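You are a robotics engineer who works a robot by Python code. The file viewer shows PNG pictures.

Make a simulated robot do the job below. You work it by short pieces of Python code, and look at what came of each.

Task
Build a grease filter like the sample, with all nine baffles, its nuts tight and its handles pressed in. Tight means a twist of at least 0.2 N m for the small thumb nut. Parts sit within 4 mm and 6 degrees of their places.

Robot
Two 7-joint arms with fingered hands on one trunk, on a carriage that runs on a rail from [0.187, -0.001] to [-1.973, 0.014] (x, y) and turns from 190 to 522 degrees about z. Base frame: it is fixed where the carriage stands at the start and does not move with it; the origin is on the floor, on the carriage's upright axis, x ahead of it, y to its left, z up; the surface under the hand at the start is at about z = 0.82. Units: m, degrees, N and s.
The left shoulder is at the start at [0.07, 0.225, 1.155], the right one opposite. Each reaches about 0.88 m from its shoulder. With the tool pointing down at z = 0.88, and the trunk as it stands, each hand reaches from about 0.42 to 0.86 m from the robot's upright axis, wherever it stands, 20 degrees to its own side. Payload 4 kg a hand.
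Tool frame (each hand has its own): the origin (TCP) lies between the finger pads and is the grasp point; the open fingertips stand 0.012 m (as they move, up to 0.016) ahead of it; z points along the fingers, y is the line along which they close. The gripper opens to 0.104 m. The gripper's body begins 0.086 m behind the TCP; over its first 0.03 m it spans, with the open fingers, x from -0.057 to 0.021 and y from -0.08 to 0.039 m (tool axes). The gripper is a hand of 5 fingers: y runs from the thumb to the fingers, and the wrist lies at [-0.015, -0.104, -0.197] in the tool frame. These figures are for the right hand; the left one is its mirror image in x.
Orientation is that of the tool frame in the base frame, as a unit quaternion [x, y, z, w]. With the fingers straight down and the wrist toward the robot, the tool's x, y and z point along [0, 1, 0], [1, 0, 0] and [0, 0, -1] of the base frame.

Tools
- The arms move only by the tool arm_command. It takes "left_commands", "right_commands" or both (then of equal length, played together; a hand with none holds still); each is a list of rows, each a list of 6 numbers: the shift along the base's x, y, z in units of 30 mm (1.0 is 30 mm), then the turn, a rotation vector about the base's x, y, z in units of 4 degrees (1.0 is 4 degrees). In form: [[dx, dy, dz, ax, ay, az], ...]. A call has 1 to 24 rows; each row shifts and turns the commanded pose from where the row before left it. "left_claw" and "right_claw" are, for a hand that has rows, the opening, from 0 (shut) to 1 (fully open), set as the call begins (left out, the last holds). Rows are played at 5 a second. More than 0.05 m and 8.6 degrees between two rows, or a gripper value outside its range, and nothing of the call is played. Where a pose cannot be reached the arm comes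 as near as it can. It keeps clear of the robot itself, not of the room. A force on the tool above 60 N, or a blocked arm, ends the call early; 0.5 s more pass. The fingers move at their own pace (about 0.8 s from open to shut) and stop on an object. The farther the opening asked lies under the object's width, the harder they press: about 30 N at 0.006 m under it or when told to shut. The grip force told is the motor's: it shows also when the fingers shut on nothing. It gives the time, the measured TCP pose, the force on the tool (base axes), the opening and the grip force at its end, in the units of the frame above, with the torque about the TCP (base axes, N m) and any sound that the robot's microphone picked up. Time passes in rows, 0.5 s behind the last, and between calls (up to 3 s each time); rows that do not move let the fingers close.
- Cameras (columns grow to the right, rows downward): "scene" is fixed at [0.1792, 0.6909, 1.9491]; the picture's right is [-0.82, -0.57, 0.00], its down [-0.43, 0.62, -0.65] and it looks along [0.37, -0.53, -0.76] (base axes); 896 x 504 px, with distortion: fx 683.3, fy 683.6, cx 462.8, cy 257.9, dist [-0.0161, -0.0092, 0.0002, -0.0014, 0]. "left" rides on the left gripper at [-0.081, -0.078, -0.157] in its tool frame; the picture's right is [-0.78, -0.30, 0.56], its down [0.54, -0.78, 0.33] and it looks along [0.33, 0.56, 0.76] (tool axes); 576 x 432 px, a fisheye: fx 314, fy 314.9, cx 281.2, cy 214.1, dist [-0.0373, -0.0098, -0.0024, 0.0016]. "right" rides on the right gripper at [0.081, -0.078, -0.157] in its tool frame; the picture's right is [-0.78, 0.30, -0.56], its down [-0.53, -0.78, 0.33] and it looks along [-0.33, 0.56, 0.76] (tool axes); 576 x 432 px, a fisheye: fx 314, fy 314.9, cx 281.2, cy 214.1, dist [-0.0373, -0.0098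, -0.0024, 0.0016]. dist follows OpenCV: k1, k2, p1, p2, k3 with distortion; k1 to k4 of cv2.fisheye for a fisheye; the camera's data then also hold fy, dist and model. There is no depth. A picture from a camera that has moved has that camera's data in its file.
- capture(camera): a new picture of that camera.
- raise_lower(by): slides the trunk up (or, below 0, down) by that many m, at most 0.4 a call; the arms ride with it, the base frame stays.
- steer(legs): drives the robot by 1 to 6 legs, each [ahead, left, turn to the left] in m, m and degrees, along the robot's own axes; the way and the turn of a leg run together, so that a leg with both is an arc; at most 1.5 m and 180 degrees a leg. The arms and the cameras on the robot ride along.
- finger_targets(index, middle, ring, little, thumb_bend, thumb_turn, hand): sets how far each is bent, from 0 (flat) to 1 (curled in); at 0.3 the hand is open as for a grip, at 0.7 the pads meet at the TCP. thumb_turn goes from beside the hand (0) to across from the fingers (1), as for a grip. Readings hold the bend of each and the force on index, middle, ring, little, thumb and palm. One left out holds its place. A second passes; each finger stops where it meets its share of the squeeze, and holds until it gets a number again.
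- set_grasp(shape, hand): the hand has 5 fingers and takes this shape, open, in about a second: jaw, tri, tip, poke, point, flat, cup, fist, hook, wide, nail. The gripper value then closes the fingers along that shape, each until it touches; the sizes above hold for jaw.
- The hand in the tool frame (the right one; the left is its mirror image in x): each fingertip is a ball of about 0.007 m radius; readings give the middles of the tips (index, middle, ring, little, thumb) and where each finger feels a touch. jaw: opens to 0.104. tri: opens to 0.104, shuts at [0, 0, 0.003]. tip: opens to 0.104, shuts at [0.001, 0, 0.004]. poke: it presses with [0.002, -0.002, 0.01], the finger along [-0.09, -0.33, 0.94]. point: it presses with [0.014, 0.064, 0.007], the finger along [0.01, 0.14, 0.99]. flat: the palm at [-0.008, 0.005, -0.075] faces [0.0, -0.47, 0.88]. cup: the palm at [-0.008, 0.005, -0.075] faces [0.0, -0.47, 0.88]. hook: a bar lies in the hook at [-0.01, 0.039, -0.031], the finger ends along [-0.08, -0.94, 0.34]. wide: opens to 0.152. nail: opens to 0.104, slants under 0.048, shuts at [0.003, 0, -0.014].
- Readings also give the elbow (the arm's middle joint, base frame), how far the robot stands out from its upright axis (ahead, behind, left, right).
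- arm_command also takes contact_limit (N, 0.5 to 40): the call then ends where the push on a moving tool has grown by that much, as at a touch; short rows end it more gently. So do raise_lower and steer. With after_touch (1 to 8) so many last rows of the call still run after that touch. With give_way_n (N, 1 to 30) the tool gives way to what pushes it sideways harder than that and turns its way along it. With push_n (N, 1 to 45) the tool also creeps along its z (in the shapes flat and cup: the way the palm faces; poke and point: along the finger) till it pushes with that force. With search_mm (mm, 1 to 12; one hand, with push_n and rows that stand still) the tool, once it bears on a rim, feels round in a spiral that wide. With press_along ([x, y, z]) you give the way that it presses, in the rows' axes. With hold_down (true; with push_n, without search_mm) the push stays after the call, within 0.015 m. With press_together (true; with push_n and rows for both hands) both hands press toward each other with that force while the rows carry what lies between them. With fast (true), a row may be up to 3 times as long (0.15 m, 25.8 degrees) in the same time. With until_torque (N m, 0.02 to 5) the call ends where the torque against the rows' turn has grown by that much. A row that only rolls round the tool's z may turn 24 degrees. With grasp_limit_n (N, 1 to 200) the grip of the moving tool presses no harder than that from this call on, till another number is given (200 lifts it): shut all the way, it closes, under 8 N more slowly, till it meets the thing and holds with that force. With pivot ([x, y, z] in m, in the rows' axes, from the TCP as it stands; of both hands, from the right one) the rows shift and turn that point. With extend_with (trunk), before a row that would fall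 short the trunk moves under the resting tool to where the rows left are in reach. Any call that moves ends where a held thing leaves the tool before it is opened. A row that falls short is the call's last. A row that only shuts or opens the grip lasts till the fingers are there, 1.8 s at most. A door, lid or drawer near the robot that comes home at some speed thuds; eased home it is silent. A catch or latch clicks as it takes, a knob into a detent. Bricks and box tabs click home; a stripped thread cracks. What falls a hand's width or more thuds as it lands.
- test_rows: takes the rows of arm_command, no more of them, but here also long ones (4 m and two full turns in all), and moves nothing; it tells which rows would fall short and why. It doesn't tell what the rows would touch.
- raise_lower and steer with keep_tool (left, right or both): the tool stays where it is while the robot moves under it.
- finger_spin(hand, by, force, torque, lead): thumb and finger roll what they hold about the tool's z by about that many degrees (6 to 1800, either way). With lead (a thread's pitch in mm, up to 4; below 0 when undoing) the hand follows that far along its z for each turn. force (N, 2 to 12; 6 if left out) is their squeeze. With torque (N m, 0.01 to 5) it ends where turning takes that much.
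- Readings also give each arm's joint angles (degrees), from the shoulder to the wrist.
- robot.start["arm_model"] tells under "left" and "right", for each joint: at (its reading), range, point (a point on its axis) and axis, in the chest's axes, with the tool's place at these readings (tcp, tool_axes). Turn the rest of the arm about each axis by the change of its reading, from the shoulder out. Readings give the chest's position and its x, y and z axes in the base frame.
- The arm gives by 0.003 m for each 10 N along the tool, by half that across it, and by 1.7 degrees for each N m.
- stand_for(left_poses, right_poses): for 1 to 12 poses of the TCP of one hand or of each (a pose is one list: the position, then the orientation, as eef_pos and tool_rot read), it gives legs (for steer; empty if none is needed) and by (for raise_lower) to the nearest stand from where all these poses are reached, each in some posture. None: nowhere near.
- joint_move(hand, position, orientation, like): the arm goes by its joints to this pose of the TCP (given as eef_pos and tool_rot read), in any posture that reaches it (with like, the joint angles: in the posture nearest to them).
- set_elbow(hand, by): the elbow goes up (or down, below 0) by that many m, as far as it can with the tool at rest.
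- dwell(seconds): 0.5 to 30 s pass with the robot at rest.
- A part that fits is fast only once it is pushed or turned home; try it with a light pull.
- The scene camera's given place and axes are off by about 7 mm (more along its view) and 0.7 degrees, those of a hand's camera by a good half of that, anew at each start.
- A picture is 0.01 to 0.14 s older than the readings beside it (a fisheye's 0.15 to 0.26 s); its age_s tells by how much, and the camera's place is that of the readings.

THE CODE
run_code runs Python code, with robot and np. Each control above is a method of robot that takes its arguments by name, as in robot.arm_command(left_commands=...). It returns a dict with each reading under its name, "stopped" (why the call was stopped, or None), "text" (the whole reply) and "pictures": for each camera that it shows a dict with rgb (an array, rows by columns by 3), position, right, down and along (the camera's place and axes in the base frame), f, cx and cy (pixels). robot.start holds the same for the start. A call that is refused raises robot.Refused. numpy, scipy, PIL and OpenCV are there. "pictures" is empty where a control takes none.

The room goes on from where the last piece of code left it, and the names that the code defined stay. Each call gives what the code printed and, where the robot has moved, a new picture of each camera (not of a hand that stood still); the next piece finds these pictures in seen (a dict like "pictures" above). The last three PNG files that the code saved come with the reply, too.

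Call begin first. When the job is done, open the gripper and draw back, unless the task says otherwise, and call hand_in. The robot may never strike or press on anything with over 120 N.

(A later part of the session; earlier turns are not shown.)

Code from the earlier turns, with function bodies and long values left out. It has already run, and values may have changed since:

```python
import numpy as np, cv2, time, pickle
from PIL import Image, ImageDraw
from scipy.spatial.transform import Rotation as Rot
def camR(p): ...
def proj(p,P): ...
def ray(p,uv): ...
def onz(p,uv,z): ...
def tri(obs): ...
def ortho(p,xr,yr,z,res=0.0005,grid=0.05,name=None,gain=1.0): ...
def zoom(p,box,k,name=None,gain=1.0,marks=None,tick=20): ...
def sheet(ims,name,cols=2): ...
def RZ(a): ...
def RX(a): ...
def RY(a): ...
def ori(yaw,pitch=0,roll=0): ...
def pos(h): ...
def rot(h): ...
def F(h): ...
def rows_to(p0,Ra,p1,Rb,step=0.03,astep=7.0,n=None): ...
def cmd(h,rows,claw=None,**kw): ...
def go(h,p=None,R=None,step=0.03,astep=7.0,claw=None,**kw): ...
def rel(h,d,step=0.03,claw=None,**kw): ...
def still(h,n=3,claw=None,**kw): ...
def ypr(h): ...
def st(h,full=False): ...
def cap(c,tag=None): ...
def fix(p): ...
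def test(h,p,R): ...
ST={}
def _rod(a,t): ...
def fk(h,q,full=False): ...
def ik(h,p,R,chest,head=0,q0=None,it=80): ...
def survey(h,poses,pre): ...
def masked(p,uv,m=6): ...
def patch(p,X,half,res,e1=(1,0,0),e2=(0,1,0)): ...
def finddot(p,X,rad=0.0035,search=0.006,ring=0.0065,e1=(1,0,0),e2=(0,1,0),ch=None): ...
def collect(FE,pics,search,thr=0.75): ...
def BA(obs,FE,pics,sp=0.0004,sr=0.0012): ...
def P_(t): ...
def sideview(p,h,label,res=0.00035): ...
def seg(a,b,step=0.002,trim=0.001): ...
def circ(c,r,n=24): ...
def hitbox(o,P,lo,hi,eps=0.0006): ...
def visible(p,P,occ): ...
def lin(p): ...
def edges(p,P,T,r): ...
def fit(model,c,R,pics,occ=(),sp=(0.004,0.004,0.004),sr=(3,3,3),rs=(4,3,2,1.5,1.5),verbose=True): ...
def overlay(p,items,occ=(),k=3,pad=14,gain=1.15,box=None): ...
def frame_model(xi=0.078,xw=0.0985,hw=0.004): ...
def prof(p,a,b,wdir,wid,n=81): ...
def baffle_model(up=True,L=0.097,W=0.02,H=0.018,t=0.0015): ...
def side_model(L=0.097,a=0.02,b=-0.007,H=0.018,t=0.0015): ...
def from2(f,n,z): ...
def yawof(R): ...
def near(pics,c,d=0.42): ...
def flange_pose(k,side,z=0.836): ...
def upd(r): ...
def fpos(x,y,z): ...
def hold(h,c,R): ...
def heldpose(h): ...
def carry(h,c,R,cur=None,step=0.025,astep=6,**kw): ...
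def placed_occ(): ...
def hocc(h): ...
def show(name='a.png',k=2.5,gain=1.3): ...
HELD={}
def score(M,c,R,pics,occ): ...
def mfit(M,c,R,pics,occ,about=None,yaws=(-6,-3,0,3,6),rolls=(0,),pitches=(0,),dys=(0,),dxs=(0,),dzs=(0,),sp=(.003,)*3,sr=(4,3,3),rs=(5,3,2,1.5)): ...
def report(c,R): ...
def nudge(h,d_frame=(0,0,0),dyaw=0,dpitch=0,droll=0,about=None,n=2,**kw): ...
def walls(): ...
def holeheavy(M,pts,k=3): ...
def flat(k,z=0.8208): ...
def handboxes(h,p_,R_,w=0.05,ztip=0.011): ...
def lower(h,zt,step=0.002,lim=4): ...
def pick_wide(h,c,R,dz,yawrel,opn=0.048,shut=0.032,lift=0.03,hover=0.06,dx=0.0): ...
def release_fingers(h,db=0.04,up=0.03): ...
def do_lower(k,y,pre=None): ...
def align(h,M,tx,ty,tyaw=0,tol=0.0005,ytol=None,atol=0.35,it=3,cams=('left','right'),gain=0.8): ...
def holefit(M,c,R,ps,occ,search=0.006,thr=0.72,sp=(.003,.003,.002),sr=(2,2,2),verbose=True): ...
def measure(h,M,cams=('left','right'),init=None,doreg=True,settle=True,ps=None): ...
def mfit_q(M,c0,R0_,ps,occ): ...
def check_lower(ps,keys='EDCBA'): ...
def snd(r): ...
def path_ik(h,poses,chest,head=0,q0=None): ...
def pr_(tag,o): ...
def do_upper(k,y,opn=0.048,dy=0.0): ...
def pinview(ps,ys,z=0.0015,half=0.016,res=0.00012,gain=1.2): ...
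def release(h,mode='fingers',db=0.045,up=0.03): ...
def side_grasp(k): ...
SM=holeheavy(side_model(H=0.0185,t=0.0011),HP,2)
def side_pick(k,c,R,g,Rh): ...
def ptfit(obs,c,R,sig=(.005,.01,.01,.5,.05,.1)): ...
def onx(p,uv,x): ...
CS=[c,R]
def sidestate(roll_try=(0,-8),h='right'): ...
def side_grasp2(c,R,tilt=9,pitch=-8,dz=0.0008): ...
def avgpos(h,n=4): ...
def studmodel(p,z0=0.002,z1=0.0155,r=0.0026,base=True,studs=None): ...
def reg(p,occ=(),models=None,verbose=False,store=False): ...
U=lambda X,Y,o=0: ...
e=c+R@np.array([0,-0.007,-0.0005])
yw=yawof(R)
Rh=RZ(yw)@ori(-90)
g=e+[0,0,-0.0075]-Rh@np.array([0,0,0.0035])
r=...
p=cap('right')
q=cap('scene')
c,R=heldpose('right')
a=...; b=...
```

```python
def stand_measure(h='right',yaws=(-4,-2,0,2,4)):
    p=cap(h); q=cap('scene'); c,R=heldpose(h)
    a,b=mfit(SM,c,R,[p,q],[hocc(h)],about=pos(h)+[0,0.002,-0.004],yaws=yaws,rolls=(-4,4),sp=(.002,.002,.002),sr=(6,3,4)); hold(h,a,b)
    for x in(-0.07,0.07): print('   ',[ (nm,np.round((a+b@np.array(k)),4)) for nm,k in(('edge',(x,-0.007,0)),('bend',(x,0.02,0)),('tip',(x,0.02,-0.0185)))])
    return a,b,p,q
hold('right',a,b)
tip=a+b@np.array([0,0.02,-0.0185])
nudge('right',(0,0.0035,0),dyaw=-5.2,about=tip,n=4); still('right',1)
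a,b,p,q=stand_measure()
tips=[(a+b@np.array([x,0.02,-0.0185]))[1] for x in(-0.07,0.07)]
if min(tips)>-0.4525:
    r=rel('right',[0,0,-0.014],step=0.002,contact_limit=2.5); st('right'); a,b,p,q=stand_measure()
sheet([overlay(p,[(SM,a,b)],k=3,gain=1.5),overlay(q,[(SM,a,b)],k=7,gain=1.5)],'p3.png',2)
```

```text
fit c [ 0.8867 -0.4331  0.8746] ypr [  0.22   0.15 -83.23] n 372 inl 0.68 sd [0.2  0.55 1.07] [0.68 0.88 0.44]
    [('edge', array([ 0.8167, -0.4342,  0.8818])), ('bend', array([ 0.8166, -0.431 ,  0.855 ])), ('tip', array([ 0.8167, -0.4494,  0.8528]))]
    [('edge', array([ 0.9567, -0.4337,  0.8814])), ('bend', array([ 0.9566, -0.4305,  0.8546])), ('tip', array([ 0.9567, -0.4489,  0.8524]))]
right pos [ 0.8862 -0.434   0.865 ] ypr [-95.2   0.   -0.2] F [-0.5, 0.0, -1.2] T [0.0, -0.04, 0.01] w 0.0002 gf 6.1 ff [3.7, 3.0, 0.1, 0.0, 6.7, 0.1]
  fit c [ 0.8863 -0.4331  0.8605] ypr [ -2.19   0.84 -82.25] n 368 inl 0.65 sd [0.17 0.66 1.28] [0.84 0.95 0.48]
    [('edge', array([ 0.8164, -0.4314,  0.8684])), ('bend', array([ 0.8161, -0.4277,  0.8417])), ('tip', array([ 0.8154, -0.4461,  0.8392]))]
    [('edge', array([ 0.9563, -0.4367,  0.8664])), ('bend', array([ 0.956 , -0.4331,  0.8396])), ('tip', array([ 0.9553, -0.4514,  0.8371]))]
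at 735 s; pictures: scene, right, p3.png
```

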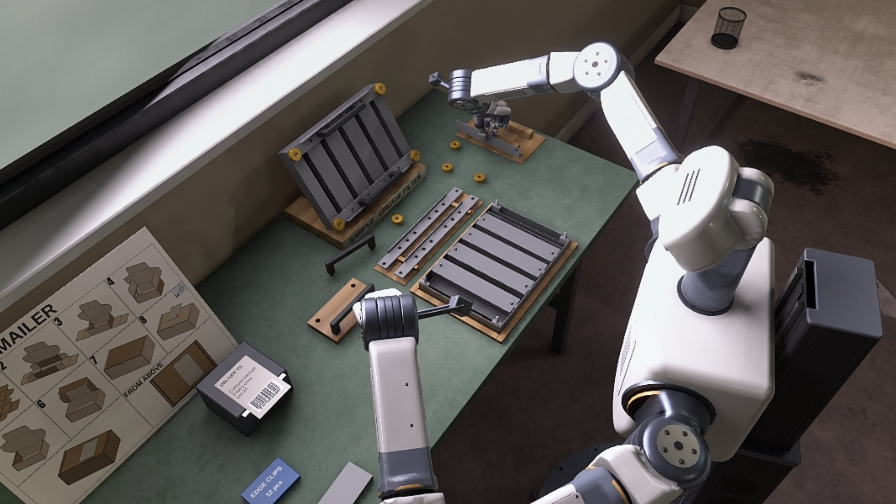

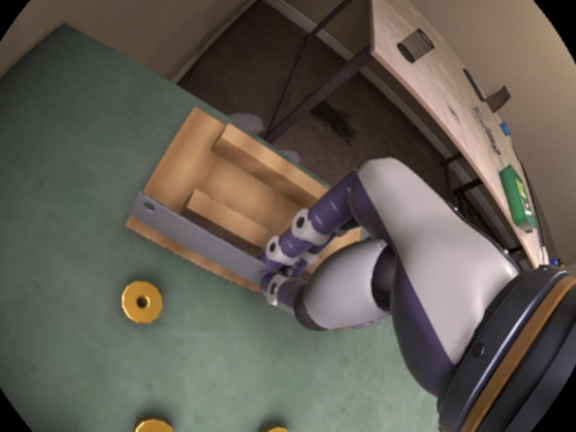

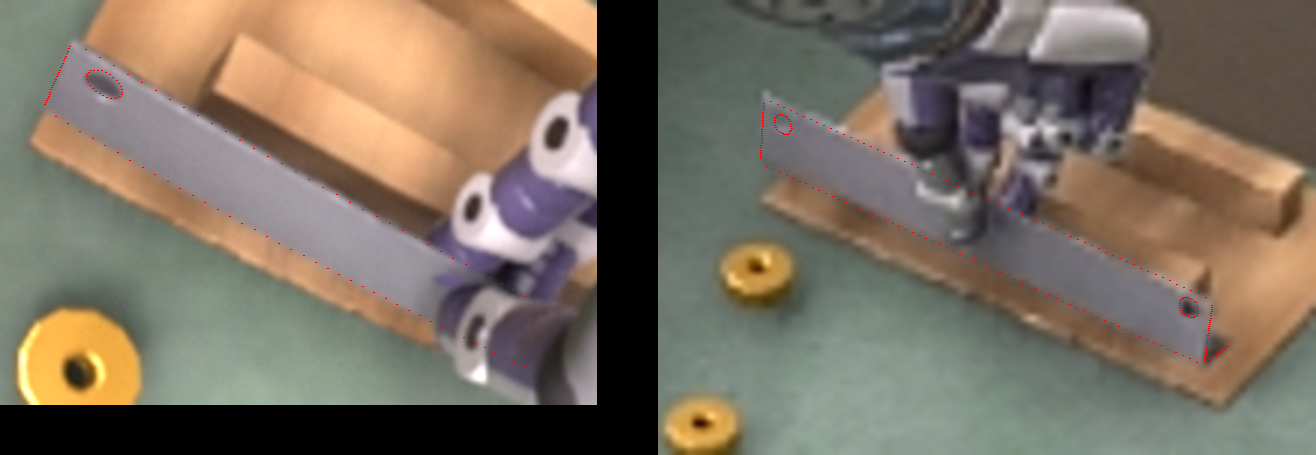

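```python
nudge('right',(0,-0.0045,0),dyaw=1.5,n=3)
r=rel('right',[0,0,-0.016],step=0.0015,contact_limit=2.5); st('right'); print(ST.get('right_touch'))
a,b,p,q=stand_measure(yaws=(-2,0,2))
zt=min((a+b@np.array([x,0.02,-0.0185]))[2] for x in(-0.07,0.07))
if zt<0.829:
    bb=ST['right_bend']; r=upd(robot.finger_targets(thumb_bend=bb[4]-0.08,hand='right')); snd(r); st('right',1)
    rel('right',[0,-0.0005,0.006],step=0.0015); st('right'); rel('right',[0,0,0.02],step=0.004); st('right')
    p=cap('right'); q=cap('scene')
    R=RX(-90); c=np.array([0.8863,-0.4355,0.8235])-R@np.array([0,0.02,0])
    a,b=mfit(SM,c,R,[p,q],[hocc('right')],yaws=(-2,0,2),dys=(-.002,.002),sp=(.002,.003,.001),sr=(4,.5,3))
    for x in(-0.07,0.07): print('   ',[ (nm,np.round((a+b@np.array(k)),4)) for nm,k in(('edge',(x,-0.007,0)),('bend',(x,0.02,0)),('tip',(x,0.02,-0.0185)))])
sheet([overlay(p,[(SM,a,b)],k=3,gain=1.5),overlay(q,[(SM,a,b)],k=7,gain=1.5)],'p4.png',2)
```

```text
STOP: stopped in row 11 (right hand): the force on the tool changed by as much as was asked; the commanded pose now lies on the row's line, as far along as the tool got
right pos [ 0.8864 -0.4386  0.8503] ypr [-94.    0.1  -0.2] F [1.3, 0.4, -0.8] T [0.02, 0.02, 0.01] w 0.0002 gf 5.9 ff [3.7, 4.1, 0.0, 0.0, 6.9, 0.0]
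[[0.0092, -0.0015, 0.0027], [-0.0092, 0.0024, 0.0028], None, None, [0.0009, -0.0032, 0.0026]]
  fit c [ 0.8838 -0.4378  0.8466] ypr [ -2.71   2.23 -80.97] n 364 inl 0.69 sd [0.23 0.61 1.1 ] [0.74 0.79 0.42]
    [('edge', array([ 0.8142, -0.4356,  0.8563])), ('bend', array([ 0.8133, -0.4313,  0.8296])), ('tip', array([ 0.8124, -0.4495,  0.8267]))]
    [('edge', array([ 0.9539, -0.4422,  0.8508])), ('bend', array([ 0.9531, -0.4379,  0.8242])), ('tip', array([ 0.9521, -0.4561,  0.8213]))]
right pos [ 0.8864 -0.4389  0.8504] ypr [-94.    0.1  -0.2] F [0.3, 0.6, -0.1] T [-0.04, 0.0, 0.01] w 0.0093 gf 0.3 ff [0.0, 0.3, 0.1, 0.0, 0.1, 0.0]
   j [-61.3, 128.0, 25.7, 65.3, 90.3, -78.5, 118.7] elbow [0.5916, -0.3797, 1.1782] chest [0.1848, -0.0007, 1.0916] 
   tips [[0.0093, 0.003, 0.0041], [-0.0092, 0.0033, 0.0043], [-0.026, -0.0033, -0.0659], [-0.0363, -0.0052, -0.0697], [0.0009, -0.0204, 0.0032]] [0.7, 0.71, 1.0, 1.0, 0.62, 1.0]
right pos [ 0.8872 -0.4399  0.8553] ypr [-94.    0.1  -0.2] F [-0.4, 0.9, -0.4] T [0.03, -0.03, -0.01] w 0.0101 gf 0.3 ff [0.0, 0.1, 0.0, 0.0, 0.0, 0.1]
right pos [ 0.8853 -0.4376  0.8772] ypr [-94.    0.1  -0.2] F [0.1, 0.9, -1.2] T [-0.03, -0.02, 0.0] w 0.0101 gf 0.0 ff [0.1, 0.1, 0.1, 0.1, 0.0, 0.1]
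  fit c [ 0.8852 -0.4355  0.8443] ypr [ -2.52   0.36 -87.56] n 519 inl 0.44 sd [0.34 0.39 0.66] [0.57 0.41 0.27]
    [('edge', array([ 0.8153, -0.4327,  0.8517])), ('bend', array([ 0.8152, -0.4316,  0.8247])), ('tip', array([ 0.8144, -0.45  ,  0.8239]))]
    [('edge', array([ 0.9552, -0.4389,  0.8508])), ('bend', array([ 0.9551, -0.4377,  0.8238])), ('tip', array([ 0.9542, -0.4562,  0.8231]))]
at 745 s; pictures: scene, right, p4.png
```

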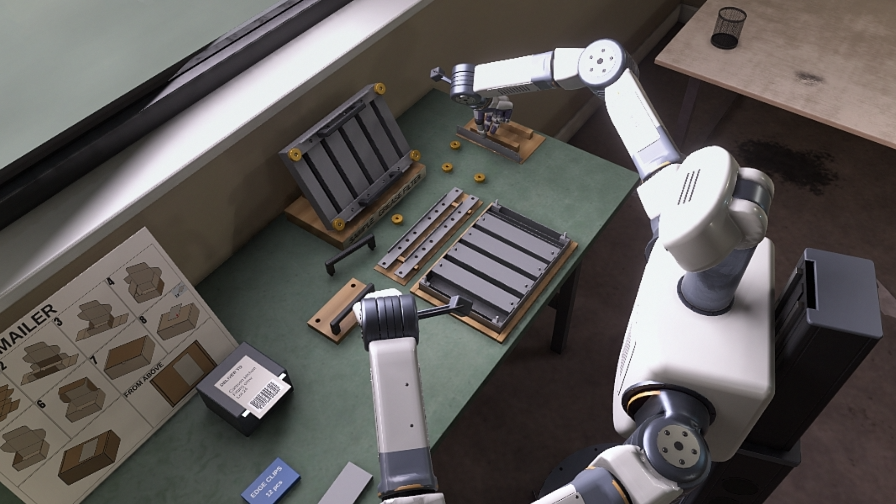

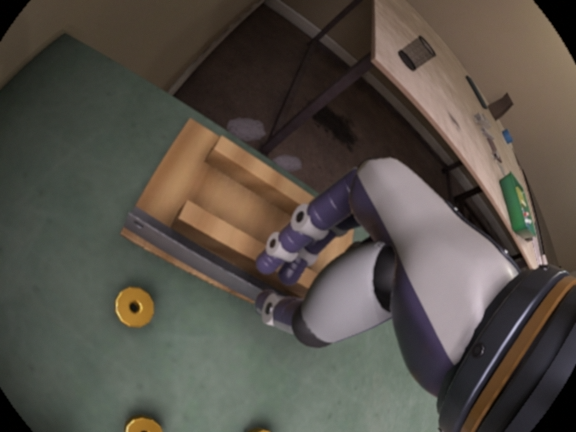

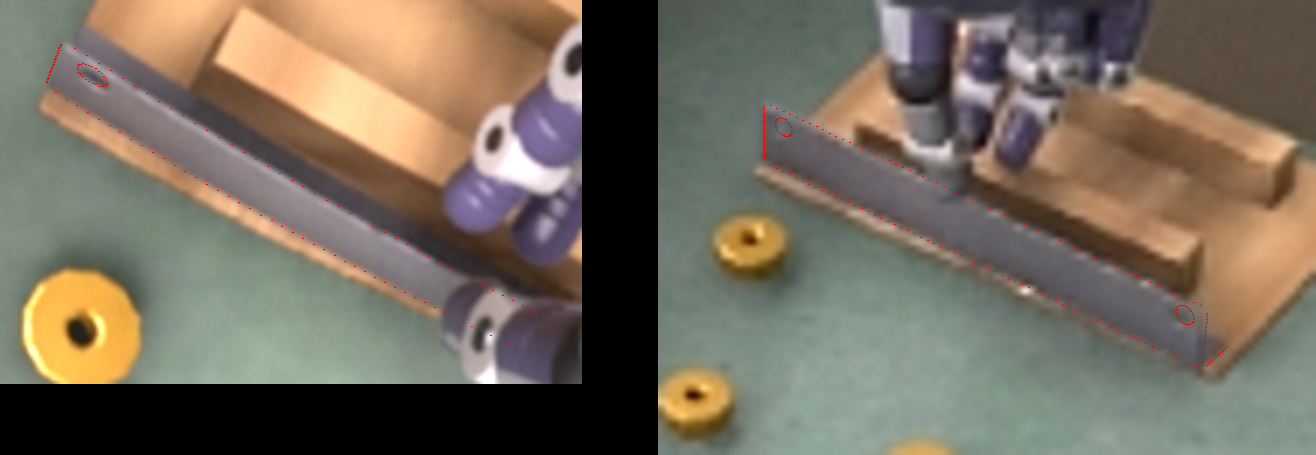

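```python
lib12=r'''
def topple(h='right',xc=0.885,yf=-0.4545,zb=0.8235,hr=22.5,s=22.0,drag=5.0,press=0.5):
    Rh=ori(-90,10)
    still(h,5,claw=1.0,grasp_limit_n=200); th=np.array(ST[h+'_fingertips'][4]); th=np.array([0,th[1],th[2]])
    W=lambda u,z: np.array([xc,yf+u*1e-3,zb+z*1e-3])-Rh@th
    rr=lambda t,a,b:(a*np.cos(np.radians(t))-b*np.sin(np.radians(t)),a*np.sin(np.radians(t))+b*np.cos(np.radians(t)))
    go(h,W(34,60),Rh,step=0.015); go(h,W(34,s),Rh,step=0.006,contact_limit=3); st(h)
    t1=np.degrees(np.arcsin(17.4/hr)); sk=hr*np.cos(np.radians(t1))
    P1=[(31,s),(28,s)]+[rr(t,25.2,s) for t in np.linspace(0,t1,12)]
    P2=[np.add((0,hr),rr(t,7.8-press*min(1,(t-t1)/20),s-sk)) for t in np.linspace(t1,90,7)[1:]]
    P3=[np.add(P2[-1],(-d,0)) for d in np.linspace(0,drag,5)[1:]]
    out=[]; cur=pos(h)
    for P in(P1,P2,P3):
        rows=[]
        for q in P: w=W(*q); rows.append(list((w-cur)/0.03)+[0,0,0]); cur=w
        r=cmd(h,rows,contact_limit=8); st(h); print(ST.get(h+'_touch')); out.append(cap(h))
        if r['stopped']: break
    return out
'''
open('lib12.py','w').write(lib12); exec(lib12)
rel('right',[0,0,0.02])
out=topple()
sheet([zoom(q,(90,230,380,432),2.2,gain=1.5,tick=0) for q in out],'q.png',3)
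```

```text
right pos [ 0.8847 -0.4791  0.8565] ypr [-89.9   9.9  -0.1] F [0.6, -1.0, 0.9] T [0.03, 0.02, 0.03] w 0.0974 gf 0.2 ff [0.1, 0.1, 0.1, 0.0, 0.0, 0.0]
right pos [ 0.884  -0.5146  0.8681] ypr [-89.6   9.8  -0.1] F [0.1, 1.4, 0.0] T [0.03, -0.03, 0.03] w 0.0967 gf 0.1 ff [0.0, 0.1, 0.1, 0.0, 0.5, 0.1]
[None, None, None, None, [-0.0004, -0.0575, 0.0083]]
right pos [ 0.8842 -0.5213  0.8666] ypr [-89.6   9.6  -0.1] F [0.2, 0.5, 2.6] T [0.12, -0.02, 0.02] w 0.0946 gf 0.1 ff [0.0, 0.0, 0.1, 0.0, 1.9, 0.1]
[None, None, None, None, [0.0037, -0.0614, 0.0086]]
right pos [ 0.8839 -0.5253  0.8653] ypr [-89.9   9.6   0.5] F [-0.5, 0.8, 2.8] T [0.18, 0.01, 0.01] w 0.094 gf 0.1 ff [0.0, 0.1, 0.0, 0.1, 2.3, 0.0]
[None, None, None, None, [0.0055, -0.0647, 0.0078]]
at 764 s; pictures: scene, right, q.png
```

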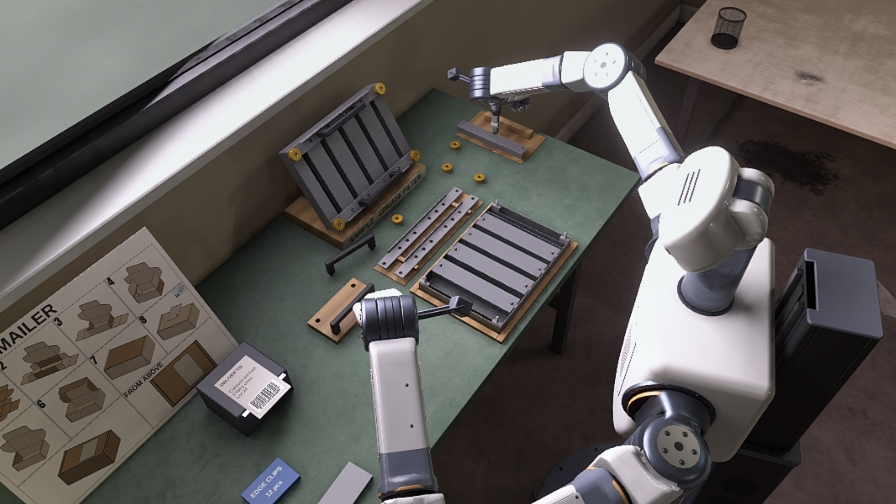

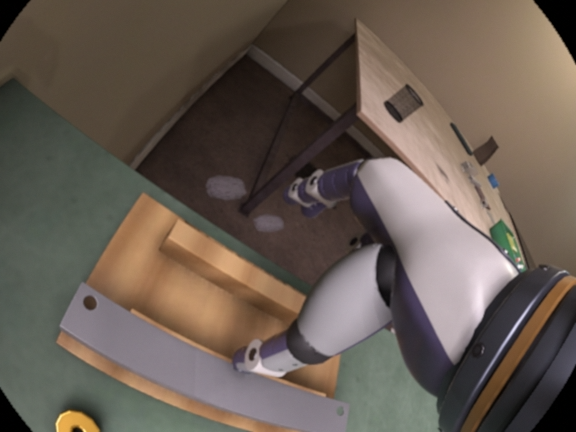

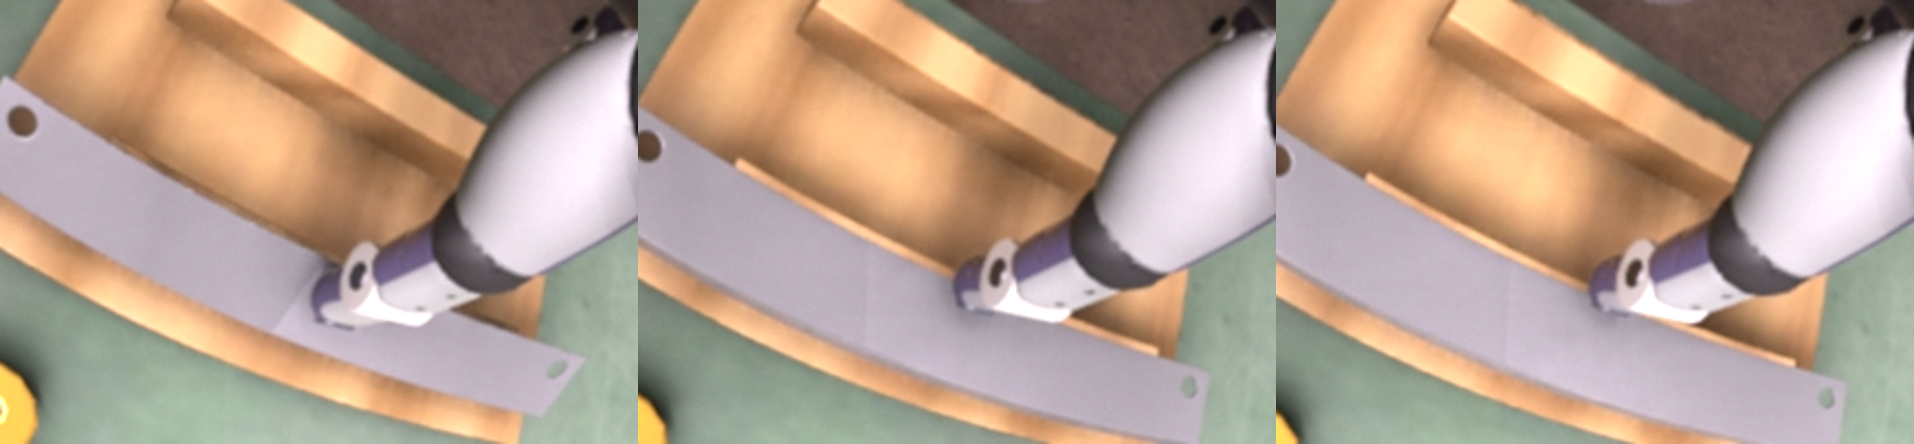

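```python
for p in out[1:]:
    c=np.array([0.885,-0.459,0.8475]); a,b=mfit(SM,c,RZ(-0.4),[p],[],yaws=(0,),dys=(-.003,0,.003),sp=(.002,.004,.001),sr=(3,.3,2))
    print('  thumb tip',np.round(p['tips'][4]@p['tR'].T+p['tp'],4))
print('touch',np.round(np.array(ST['right_touch'][4])@rot('right').T+pos('right'),4)); st('right',1)
```

```text
fit c [ 0.8841 -0.4591  0.847 ] ypr [-0.28  0.07 -0.4 ] n 378 inl 0.73 sd [0.11 0.12 0.38] [0.67 0.24 0.09]
  thumb tip [ 0.8838 -0.4668  0.8559]
  fit c [ 0.8852 -0.4595  0.8475] ypr [-0.28  0.2  -5.3 ] n 317 inl 0.76 sd [0.11 0.12 0.38] [2.39 0.25 0.09]
  thumb tip [ 0.8841 -0.4696  0.8542]
touch [ 0.8894 -0.4628  0.8468]
right pos [ 0.8839 -0.5253  0.8653] ypr [-89.9   9.6   0.5] F [-0.5, 0.8, 2.8] T [0.18, 0.01, 0.01] w 0.094 gf 0.1 ff [0.0, 0.1, 0.0, 0.1, 2.3, 0.0]
   j [-59.1, 124.6, 19.9, 63.0, 80.3, -74.8, 113.8] elbow [0.5776, -0.4013, 1.1775] chest [0.1844, -0.0004, 1.0915] 
   tips [[0.0096, 0.0581, 0.0027], [-0.008, 0.059, 0.004], [-0.0249, -0.0069, -0.0552], [-0.0362, -0.0083, -0.0615], [0.0003, -0.0568, 0.0016]] [0.3, 0.3, 0.95, 0.96, 0.38, 0.97]
at 764 s; pictures: none, as the robot has not moved
```

```python
def thumbw(h='right'): return np.array(ST[h+'_fingertips'][4])@rot(h).T+pos(h)
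def about_move(h,piv,d,D,n=6,**kw):
    rows=[]; cur=pos(h); p0=pos(h); rv=Rot.from_matrix(D).as_rotvec()
    for i in range(1,n+1):
        Di=Rot.from_rotvec(rv*i/n).as_matrix(); w=piv+np.array(d)*i/n+Di@(p0-piv)
        rows.append(list((w-cur)/0.03)+list(np.degrees(rv)/n/4)); cur=w
    return cmd(h,rows,**kw)
def lying(y0):
    p=cap('right'); a,b=mfit(SM,np.array([0.885,y0,0.8475]),RZ(-0.4),[p],[],yaws=(0,),dys=(-.005,-.002,.001),sp=(.002,.004,.001),sr=(4,.3,2)); 
    t=ST.get('right_touch'); print('  thumb',np.round(thumbw(),4),'touch',None if not t or not t[4] else np.round(np.array(t[4])@rot('right').T+pos('right'),4),ST['right_finger forces'][4]); return a,b,p
about_move('right',thumbw(),(0,0.0085,-0.0012),RX(21.6),n=12); st('right'); a,b,p=lying(-0.4595)
if 0.7<ST['right_finger forces'][4]<6:
    rel('right',[0,-0.005,0],step=0.001); a,b,p=lying(a[1])
    rel('right',[0,-0.004,0],step=0.001); a,b,p=lying(a[1])
```

```text
right pos [ 0.883  -0.5187  0.8438] ypr [-90.1 -11.7   0.1] F [-0.4, -0.9, 2.7] T [0.09, -0.01, 0.03] w 0.093 gf 0.1 ff [0.1, 0.0, 0.0, 0.0, 2.5, 0.1]
  fit c [ 0.8837 -0.4616  0.8469] ypr [-0.3  -0.01 -1.63] n 336 inl 0.23 sd [0.18 0.16 0.58] [2.6  0.28 0.15]
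  thumb [ 0.8844 -0.4645  0.8535] touch [ 0.8832 -0.4593  0.8479] 2.5
  fit c [ 0.8838 -0.4623  0.8472] ypr [-0.33 -0.05 -3.82] n 337 inl 0.16 sd [0.22 0.18 0.72] [3.05 0.29 0.2 ]
  thumb [ 0.8834 -0.4677  0.8534] touch [ 0.884 -0.467  0.846] 0.8
  fit c [ 0.8845 -0.4627  0.8471] ypr [-0.21 -0.06 -3.23] n 333 inl 0.16 sd [0.23 0.19 0.73] [3.13 0.29 0.2 ]
  thumb [ 0.885  -0.4719  0.8537] touch [ 0.8853 -0.4687  0.8475] 0.4
at 772 s; pictures: scene, right
```

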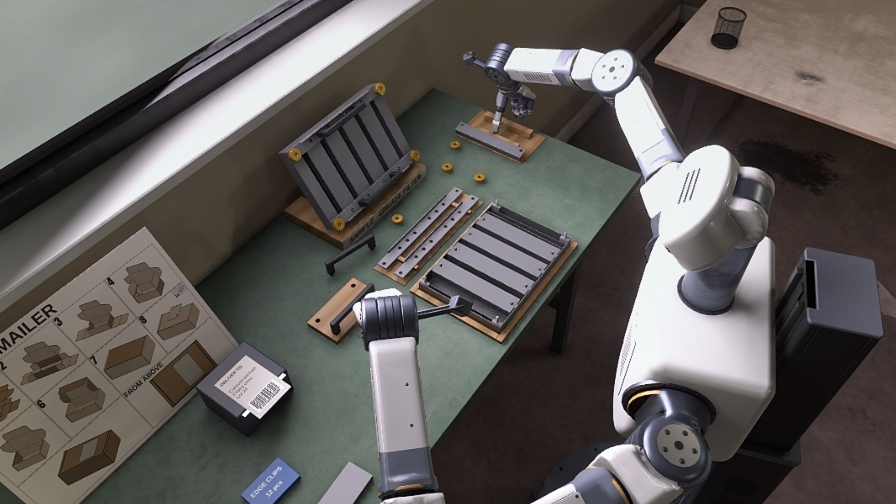

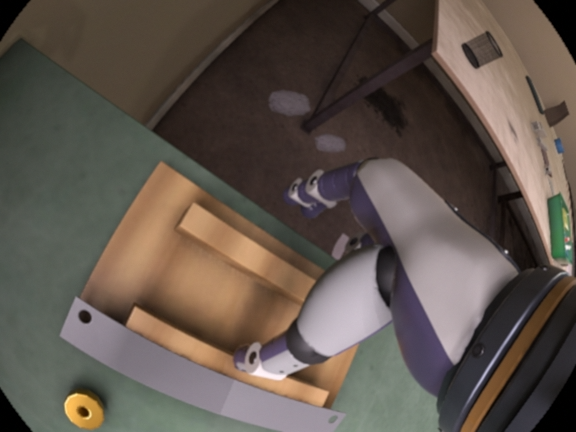

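```python
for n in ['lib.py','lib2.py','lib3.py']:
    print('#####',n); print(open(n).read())
p=cap('right'); q=cap('scene')
Image.fromarray(p['rgb']).resize((1152,864),Image.BICUBIC).save('a.png')
Image.fromarray(q['rgb']).resize((1792,1008),Image.BICUBIC).save('b.png')
```

```text
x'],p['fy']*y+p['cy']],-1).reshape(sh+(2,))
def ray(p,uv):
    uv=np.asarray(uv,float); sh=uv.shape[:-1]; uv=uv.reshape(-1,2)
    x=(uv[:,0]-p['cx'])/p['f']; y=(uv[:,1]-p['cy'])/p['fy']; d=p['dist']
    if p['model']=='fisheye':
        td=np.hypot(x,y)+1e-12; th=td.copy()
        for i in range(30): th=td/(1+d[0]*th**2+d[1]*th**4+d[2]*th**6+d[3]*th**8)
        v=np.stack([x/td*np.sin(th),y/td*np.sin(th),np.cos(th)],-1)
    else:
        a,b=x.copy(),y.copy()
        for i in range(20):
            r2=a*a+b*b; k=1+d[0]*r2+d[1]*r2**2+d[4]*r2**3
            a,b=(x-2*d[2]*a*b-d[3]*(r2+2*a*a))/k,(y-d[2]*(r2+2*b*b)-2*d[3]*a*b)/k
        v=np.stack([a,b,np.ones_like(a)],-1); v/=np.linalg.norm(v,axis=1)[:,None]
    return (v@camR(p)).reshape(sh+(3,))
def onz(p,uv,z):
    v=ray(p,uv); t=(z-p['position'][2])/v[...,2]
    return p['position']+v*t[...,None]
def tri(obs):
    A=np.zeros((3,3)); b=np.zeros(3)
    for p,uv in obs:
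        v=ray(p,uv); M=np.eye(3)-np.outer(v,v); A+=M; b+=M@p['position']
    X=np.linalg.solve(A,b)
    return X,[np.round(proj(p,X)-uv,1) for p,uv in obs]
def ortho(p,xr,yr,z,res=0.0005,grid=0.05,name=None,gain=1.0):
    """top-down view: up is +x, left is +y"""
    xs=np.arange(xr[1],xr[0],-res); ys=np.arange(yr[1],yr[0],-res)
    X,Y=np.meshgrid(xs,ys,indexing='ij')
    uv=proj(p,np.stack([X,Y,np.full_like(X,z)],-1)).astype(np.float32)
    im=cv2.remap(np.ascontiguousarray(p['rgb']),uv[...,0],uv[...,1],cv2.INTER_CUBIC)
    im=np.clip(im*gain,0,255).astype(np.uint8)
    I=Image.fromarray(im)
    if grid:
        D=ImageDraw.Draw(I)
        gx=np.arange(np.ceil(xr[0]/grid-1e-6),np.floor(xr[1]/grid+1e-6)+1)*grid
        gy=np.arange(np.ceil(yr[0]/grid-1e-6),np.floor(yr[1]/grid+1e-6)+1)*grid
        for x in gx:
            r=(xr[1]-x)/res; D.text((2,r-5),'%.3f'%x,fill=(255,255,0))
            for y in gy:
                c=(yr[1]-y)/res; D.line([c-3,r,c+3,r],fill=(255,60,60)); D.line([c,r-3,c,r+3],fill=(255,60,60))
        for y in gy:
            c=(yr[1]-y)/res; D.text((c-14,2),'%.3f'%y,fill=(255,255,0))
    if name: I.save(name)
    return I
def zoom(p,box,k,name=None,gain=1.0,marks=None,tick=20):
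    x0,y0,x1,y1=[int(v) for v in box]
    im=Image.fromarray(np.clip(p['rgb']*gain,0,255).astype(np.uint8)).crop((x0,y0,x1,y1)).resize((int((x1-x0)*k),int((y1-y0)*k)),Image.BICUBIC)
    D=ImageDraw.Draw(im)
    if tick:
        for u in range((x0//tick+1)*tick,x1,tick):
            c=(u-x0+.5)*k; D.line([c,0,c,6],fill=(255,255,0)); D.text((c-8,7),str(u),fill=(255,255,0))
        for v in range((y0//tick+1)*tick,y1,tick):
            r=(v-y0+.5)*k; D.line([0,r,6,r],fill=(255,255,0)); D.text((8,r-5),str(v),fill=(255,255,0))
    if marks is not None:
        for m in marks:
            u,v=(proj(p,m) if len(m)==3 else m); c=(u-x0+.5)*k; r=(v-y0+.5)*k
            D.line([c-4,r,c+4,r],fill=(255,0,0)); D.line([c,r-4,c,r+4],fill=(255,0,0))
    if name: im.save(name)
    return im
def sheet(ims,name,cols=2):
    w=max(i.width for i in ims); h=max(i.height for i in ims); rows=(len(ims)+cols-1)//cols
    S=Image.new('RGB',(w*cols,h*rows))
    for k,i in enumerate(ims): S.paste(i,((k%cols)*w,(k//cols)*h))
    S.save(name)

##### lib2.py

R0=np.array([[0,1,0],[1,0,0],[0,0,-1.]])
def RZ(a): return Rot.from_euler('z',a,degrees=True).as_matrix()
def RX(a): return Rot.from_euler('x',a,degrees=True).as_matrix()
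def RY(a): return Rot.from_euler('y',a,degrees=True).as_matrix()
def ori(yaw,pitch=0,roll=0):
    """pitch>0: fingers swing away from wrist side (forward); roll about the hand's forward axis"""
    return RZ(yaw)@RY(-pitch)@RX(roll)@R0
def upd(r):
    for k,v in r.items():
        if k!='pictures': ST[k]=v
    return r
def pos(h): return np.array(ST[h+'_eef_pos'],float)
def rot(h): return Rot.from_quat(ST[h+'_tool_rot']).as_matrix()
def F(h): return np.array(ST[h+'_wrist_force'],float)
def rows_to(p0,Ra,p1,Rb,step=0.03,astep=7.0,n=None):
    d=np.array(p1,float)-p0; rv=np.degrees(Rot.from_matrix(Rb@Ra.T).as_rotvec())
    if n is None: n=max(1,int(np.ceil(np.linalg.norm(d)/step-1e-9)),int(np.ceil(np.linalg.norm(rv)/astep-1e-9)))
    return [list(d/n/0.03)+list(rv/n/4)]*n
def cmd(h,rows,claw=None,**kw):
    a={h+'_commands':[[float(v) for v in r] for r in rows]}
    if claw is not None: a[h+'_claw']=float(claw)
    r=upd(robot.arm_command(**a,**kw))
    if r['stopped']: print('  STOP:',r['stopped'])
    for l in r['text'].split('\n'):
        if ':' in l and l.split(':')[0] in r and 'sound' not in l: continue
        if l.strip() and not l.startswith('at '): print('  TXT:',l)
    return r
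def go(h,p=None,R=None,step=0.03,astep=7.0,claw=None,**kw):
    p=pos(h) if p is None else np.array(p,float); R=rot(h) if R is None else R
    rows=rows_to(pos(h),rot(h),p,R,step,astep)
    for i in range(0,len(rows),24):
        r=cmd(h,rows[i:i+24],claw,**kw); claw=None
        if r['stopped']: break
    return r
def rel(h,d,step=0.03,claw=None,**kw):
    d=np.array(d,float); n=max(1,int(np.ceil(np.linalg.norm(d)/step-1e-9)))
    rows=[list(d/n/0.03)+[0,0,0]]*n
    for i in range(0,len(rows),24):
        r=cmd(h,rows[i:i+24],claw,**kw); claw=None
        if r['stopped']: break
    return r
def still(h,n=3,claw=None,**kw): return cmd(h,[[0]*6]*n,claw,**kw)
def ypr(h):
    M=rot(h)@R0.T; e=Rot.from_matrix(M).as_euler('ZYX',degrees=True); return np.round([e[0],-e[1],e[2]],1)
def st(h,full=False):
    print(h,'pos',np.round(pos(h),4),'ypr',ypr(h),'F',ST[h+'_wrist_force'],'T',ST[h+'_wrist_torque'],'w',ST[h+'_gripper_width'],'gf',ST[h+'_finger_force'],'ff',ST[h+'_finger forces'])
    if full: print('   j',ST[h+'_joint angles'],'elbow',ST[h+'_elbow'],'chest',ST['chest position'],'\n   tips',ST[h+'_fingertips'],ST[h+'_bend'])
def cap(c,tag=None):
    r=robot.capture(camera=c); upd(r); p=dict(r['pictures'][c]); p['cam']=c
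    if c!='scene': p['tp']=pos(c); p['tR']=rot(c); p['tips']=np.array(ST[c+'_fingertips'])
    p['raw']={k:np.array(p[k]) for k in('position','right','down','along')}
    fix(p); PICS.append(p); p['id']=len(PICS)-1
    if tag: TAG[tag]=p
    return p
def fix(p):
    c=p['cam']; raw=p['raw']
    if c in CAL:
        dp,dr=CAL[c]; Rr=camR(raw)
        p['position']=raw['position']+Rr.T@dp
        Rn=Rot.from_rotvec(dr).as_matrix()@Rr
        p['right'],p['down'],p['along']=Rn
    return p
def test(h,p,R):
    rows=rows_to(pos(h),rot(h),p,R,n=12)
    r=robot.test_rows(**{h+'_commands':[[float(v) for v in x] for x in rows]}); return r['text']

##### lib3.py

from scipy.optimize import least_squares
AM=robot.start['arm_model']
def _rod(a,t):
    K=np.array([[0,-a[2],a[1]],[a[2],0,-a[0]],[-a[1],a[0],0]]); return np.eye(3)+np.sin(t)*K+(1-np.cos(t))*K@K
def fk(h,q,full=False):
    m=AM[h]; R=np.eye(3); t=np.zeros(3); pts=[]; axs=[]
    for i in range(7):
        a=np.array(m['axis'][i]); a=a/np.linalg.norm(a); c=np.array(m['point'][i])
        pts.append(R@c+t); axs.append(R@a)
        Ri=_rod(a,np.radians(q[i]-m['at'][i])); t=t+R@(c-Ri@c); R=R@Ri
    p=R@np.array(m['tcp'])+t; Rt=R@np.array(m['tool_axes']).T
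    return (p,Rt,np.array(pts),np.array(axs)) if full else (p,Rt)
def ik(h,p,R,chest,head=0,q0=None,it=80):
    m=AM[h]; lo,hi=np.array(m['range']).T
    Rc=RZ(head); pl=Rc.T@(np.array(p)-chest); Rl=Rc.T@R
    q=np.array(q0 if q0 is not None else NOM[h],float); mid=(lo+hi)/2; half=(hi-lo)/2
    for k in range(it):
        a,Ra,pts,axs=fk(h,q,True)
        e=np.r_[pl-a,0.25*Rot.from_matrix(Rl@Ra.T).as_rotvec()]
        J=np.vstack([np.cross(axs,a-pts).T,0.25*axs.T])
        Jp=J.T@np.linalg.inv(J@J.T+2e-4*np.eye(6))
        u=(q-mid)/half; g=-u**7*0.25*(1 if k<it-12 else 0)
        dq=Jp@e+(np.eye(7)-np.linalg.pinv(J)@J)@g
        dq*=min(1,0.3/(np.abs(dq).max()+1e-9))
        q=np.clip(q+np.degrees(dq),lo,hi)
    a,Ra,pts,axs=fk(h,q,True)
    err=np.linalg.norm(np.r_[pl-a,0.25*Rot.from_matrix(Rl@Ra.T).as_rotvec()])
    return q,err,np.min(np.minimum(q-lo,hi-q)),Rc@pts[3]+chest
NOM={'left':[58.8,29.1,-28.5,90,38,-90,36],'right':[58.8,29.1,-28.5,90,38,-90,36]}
at 774 s; pictures: a.png, b.png
```

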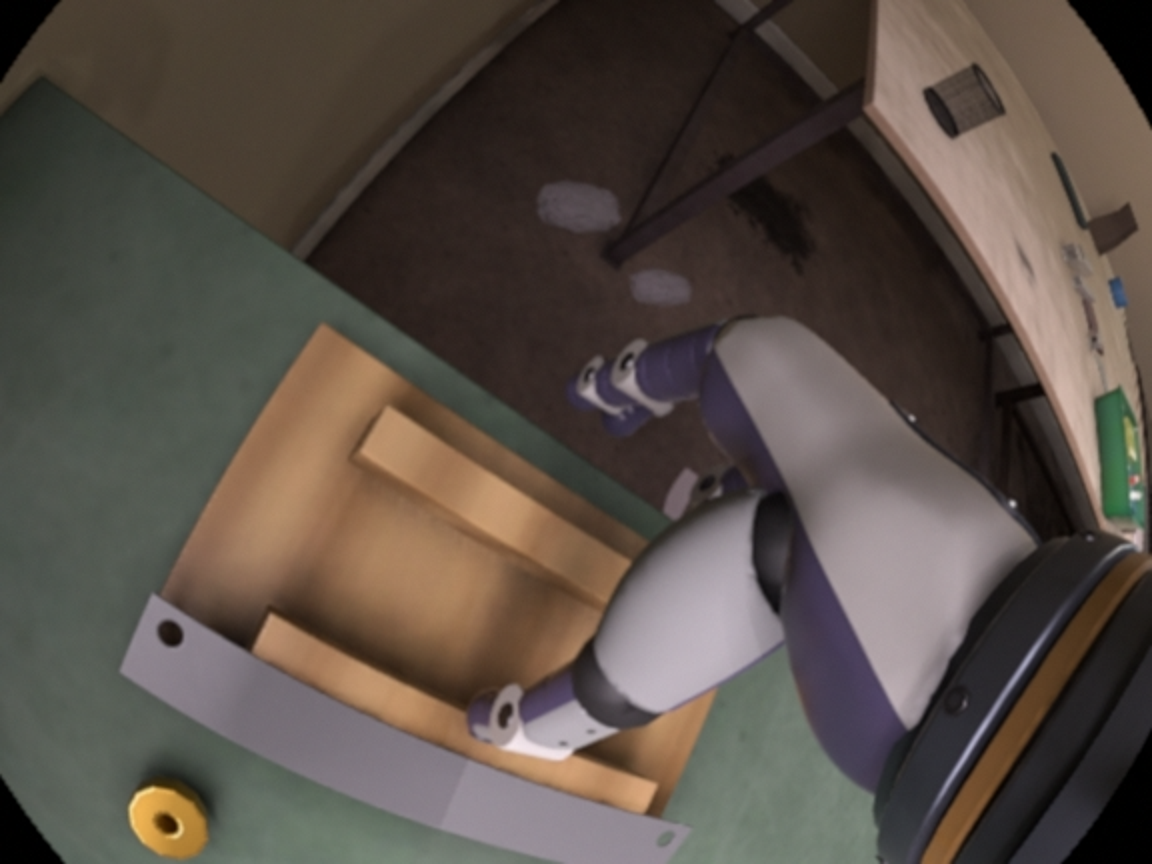

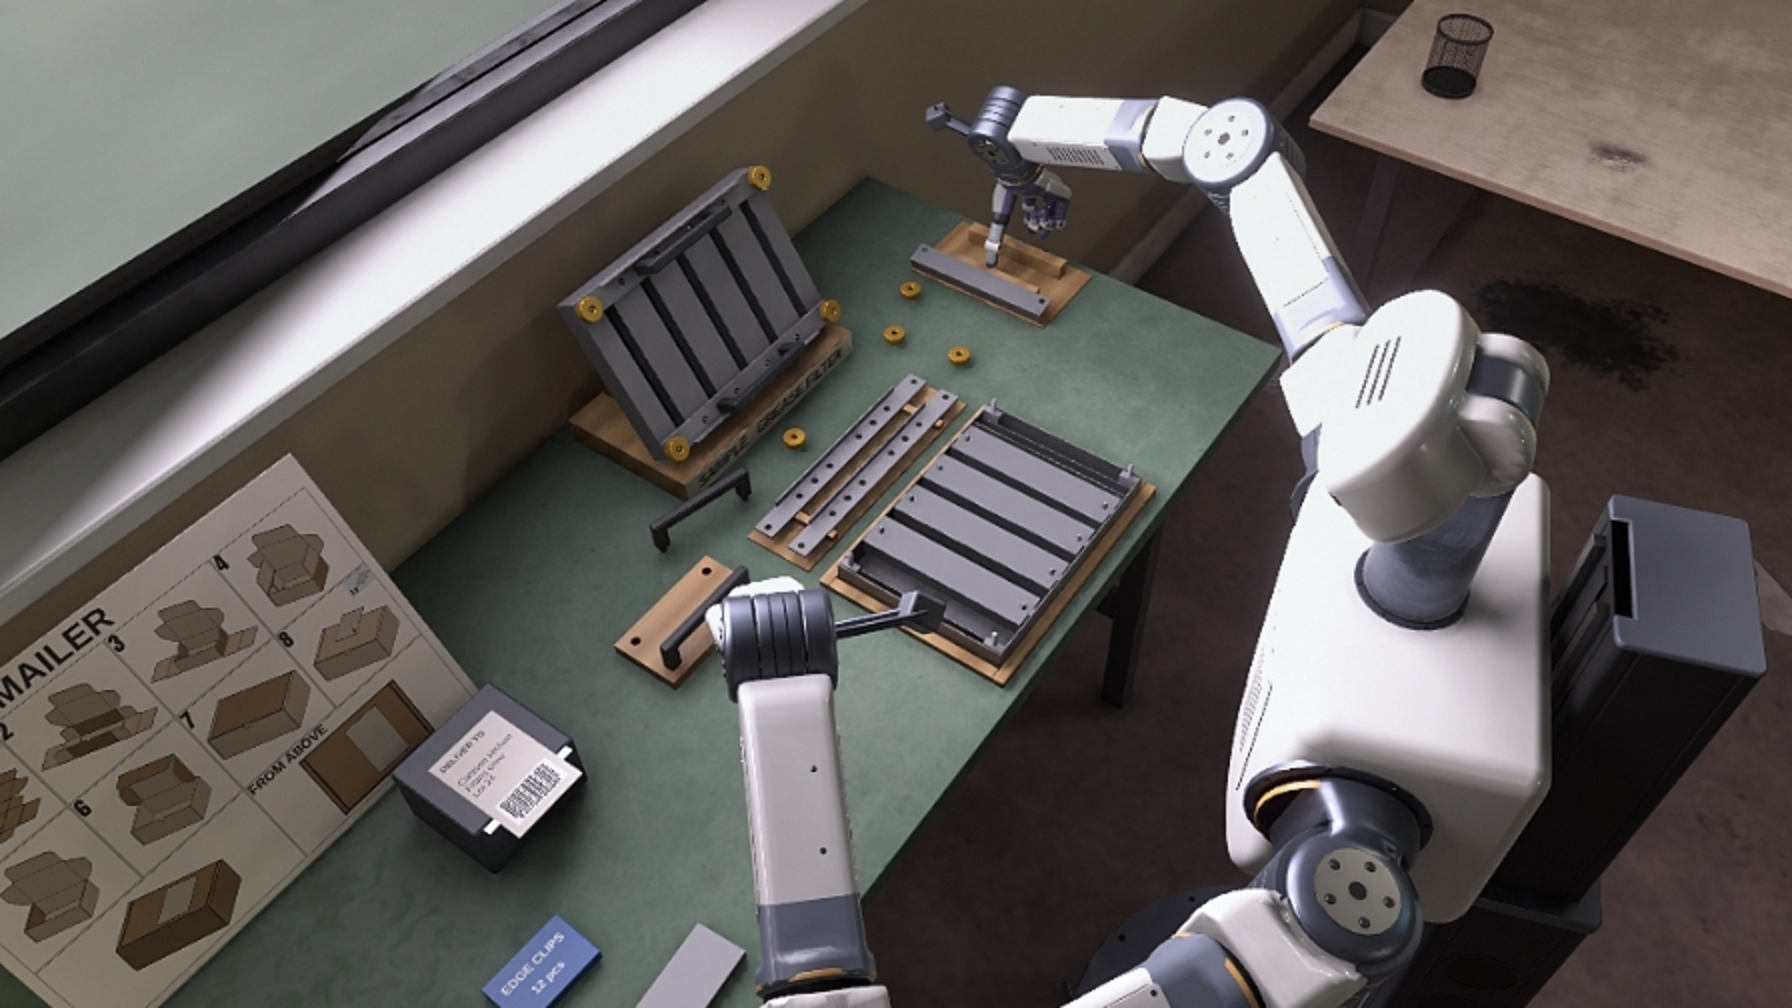

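```python
p=cap('right'); q=cap('scene')
res=[]
occ=[hocc('right')]
for y0 in (-0.444,-0.449,-0.454,-0.459):
    for r0 in (0,-10,-20,-30):
        z0=0.8475-0.007*np.sin(np.radians(-r0))
        c=np.array([0.885,y0,z0]); R=RZ(-0.4)@RX(r0)
        c,R,obs=holefit(SM,c,R,[p,q],occ,verbose=False) if 'H' in SM else (c,R,[])
        try: a,b=fit(SM,c,R,[p,q],occ=occ,sp=(.003,.003,.002),sr=(8,1,3),rs=(5,3,2,1.5),verbose=False)
        except Exception as e: continue
        res.append((score(SM,a,b,[p,q],occ),a,b,len(obs)))
res.sort(key=lambda t:-t[0])
for s,a,b,n in res[:8]: print('%.2f'%s,np.round(a,4),np.round(Rot.from_matrix(b).as_euler('ZYX',degrees=True),1),n)
s,a,b,n=res[0]
sheet([overlay(p,[(SM,a,b)],occ=occ,k=3),overlay(q,[(SM,a,b)],occ=occ,k=8)],'a.png',2)
for nm,k in(('edge',(0,-0.007,-0.001)),('bend',(0,0.02,0)),('tip',(0,0.02,-0.0185))): print(nm,np.round(a+b@np.array(k),4))
```

```text
0.98 [ 0.8847 -0.4498  0.8466] [ -0.4  -0.2 -15.1] 4
0.98 [ 0.8847 -0.4498  0.8466] [ -0.4  -0.2 -15.2] 4
0.98 [ 0.8847 -0.4498  0.8466] [ -0.4  -0.2 -15.1] 4
0.98 [ 0.8847 -0.4498  0.8466] [ -0.4  -0.2 -15. ] 4
0.98 [ 0.8847 -0.4498  0.8465] [ -0.4  -0.2 -14.8] 4
0.98 [ 0.8847 -0.4498  0.8466] [ -0.4  -0.2 -15. ] 2
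0.98 [ 0.8847 -0.4498  0.8465] [ -0.4  -0.2 -14.8] 4
0.98 [ 0.8847 -0.4498  0.8466] [ -0.4  -0.2 -15. ] 4
edge [ 0.8847 -0.4569  0.8474]
bend [ 0.8849 -0.4305  0.8414]
tip [ 0.8849 -0.4353  0.8235]
at 776 s; pictures: a.png
```

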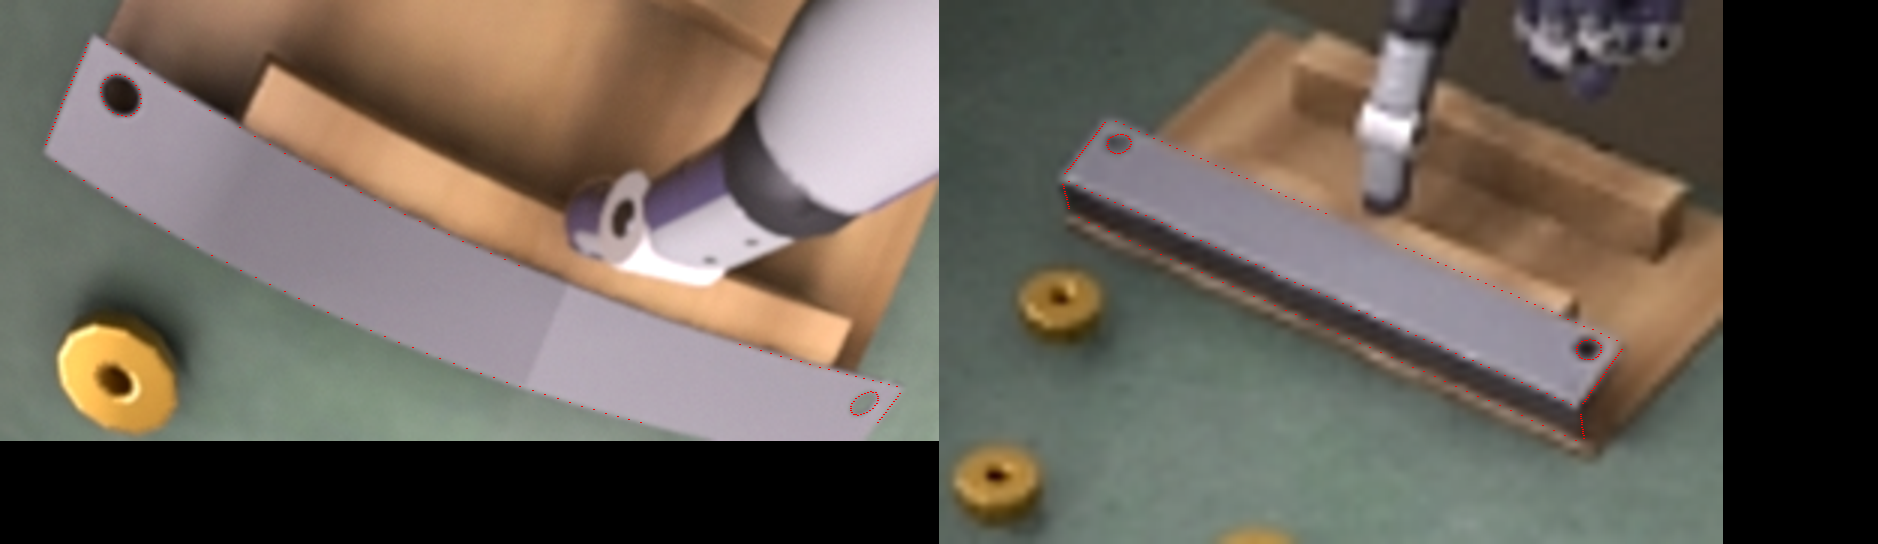

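```python
CS[:]=[a,b]
def thumb_to(y,z,pitch,x=0.885,h='right',yaw=-90.4,**kw):
    Rh=ori(yaw,pitch); th=np.array(ST[h+'_fingertips'][4])
    return go(h,np.array([x,y,z])-Rh@th,Rh,**kw)
def c2fit(rolls=(-8,0,8),dys=(-.006,-.003,0,.003)):
    p=cap('right'); q=cap('scene'); occ=[hocc('right')]; c0,Ra=CS; res=[]
    for dy in dys:
        for dr in rolls:
            c=c0+[0,dy,0]; R=Ra@RX(dr)
            try:
                c,R,obs=holefit(SM,c,R,[p,q],occ,verbose=False,sr=(8,1,3))
                a,b=fit(SM,c,R,[p,q],occ=occ,sp=(.003,.003,.002),sr=(8,1,3),rs=(5,3,2,1.5),verbose=False)
            except Exception as e: continue
            res.append((score(SM,a,b,[p,q],occ),a,b))
    s,a,b=max(res,key=lambda t:t[0]); CS[:]=[a,b]
    print('s %.2f'%s,np.round(a,4),np.round(Rot.from_matrix(b).as_euler('ZYX',degrees=True),1),[(nm,np.round((a+b@np.array(k))[1:],4).tolist()) for nm,k in(('edge',(0,-0.007,-0.0005)),('bend',(0,0.02,0)),('tip',(0,0.02,-0.0185)))])
    sheet([overlay(p,[(SM,a,b)],occ=occ,k=2.5),overlay(q,[(SM,a,b)],occ=occ,k=7)],'a.png',2)
    return a,b
rel('right',[0,0,0.03],step=0.008)
thumb_to(-0.418,0.885,10,step=0.015)
r=thumb_to(-0.418,0.835,10,step=0.006,contact_limit=3); st('right'); print(thumbw())
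if not r['stopped']:
    r=thumb_to(-0.4335,0.835,10,step=0.0015,contact_limit=4); st('right'); print(thumbw(),ST.get('right_touch'))
c2fit(dys=(-.009,-.006,-.003),rolls=(-12,-6,0))
```

```text
right pos [ 0.8844 -0.4747  0.8477] ypr [-90.6   9.9  -0.1] F [-0.4, -0.6, -0.1] T [-0.03, 0.0, -0.02] w 0.1026 gf 0.0 ff [0.0, 0.0, 0.0, 0.0, 0.1, 0.0]
[ 0.88537013 -0.41712005  0.83564975]
right pos [ 0.8854 -0.4916  0.8478] ypr [-90.6   9.9  -0.1] F [-1.1, 1.0, 0.9] T [-0.01, 0.02, 0.02] w 0.1031 gf 0.0 ff [0.0, 0.1, 0.1, 0.0, 0.4, 0.1]
[ 0.88548564 -0.43260593  0.83682583] [None, None, None, None, [0.0002, -0.0518, 0.0014]]
s 0.94 [ 0.8864 -0.4605  0.8484] [ -0.5   0.3 -30.1] [('edge', [-0.4668, 0.8515]), ('bend', [-0.4432, 0.8384]), ('tip', [-0.4524, 0.8224])]
at 786 s; pictures: scene, right, a.png
```

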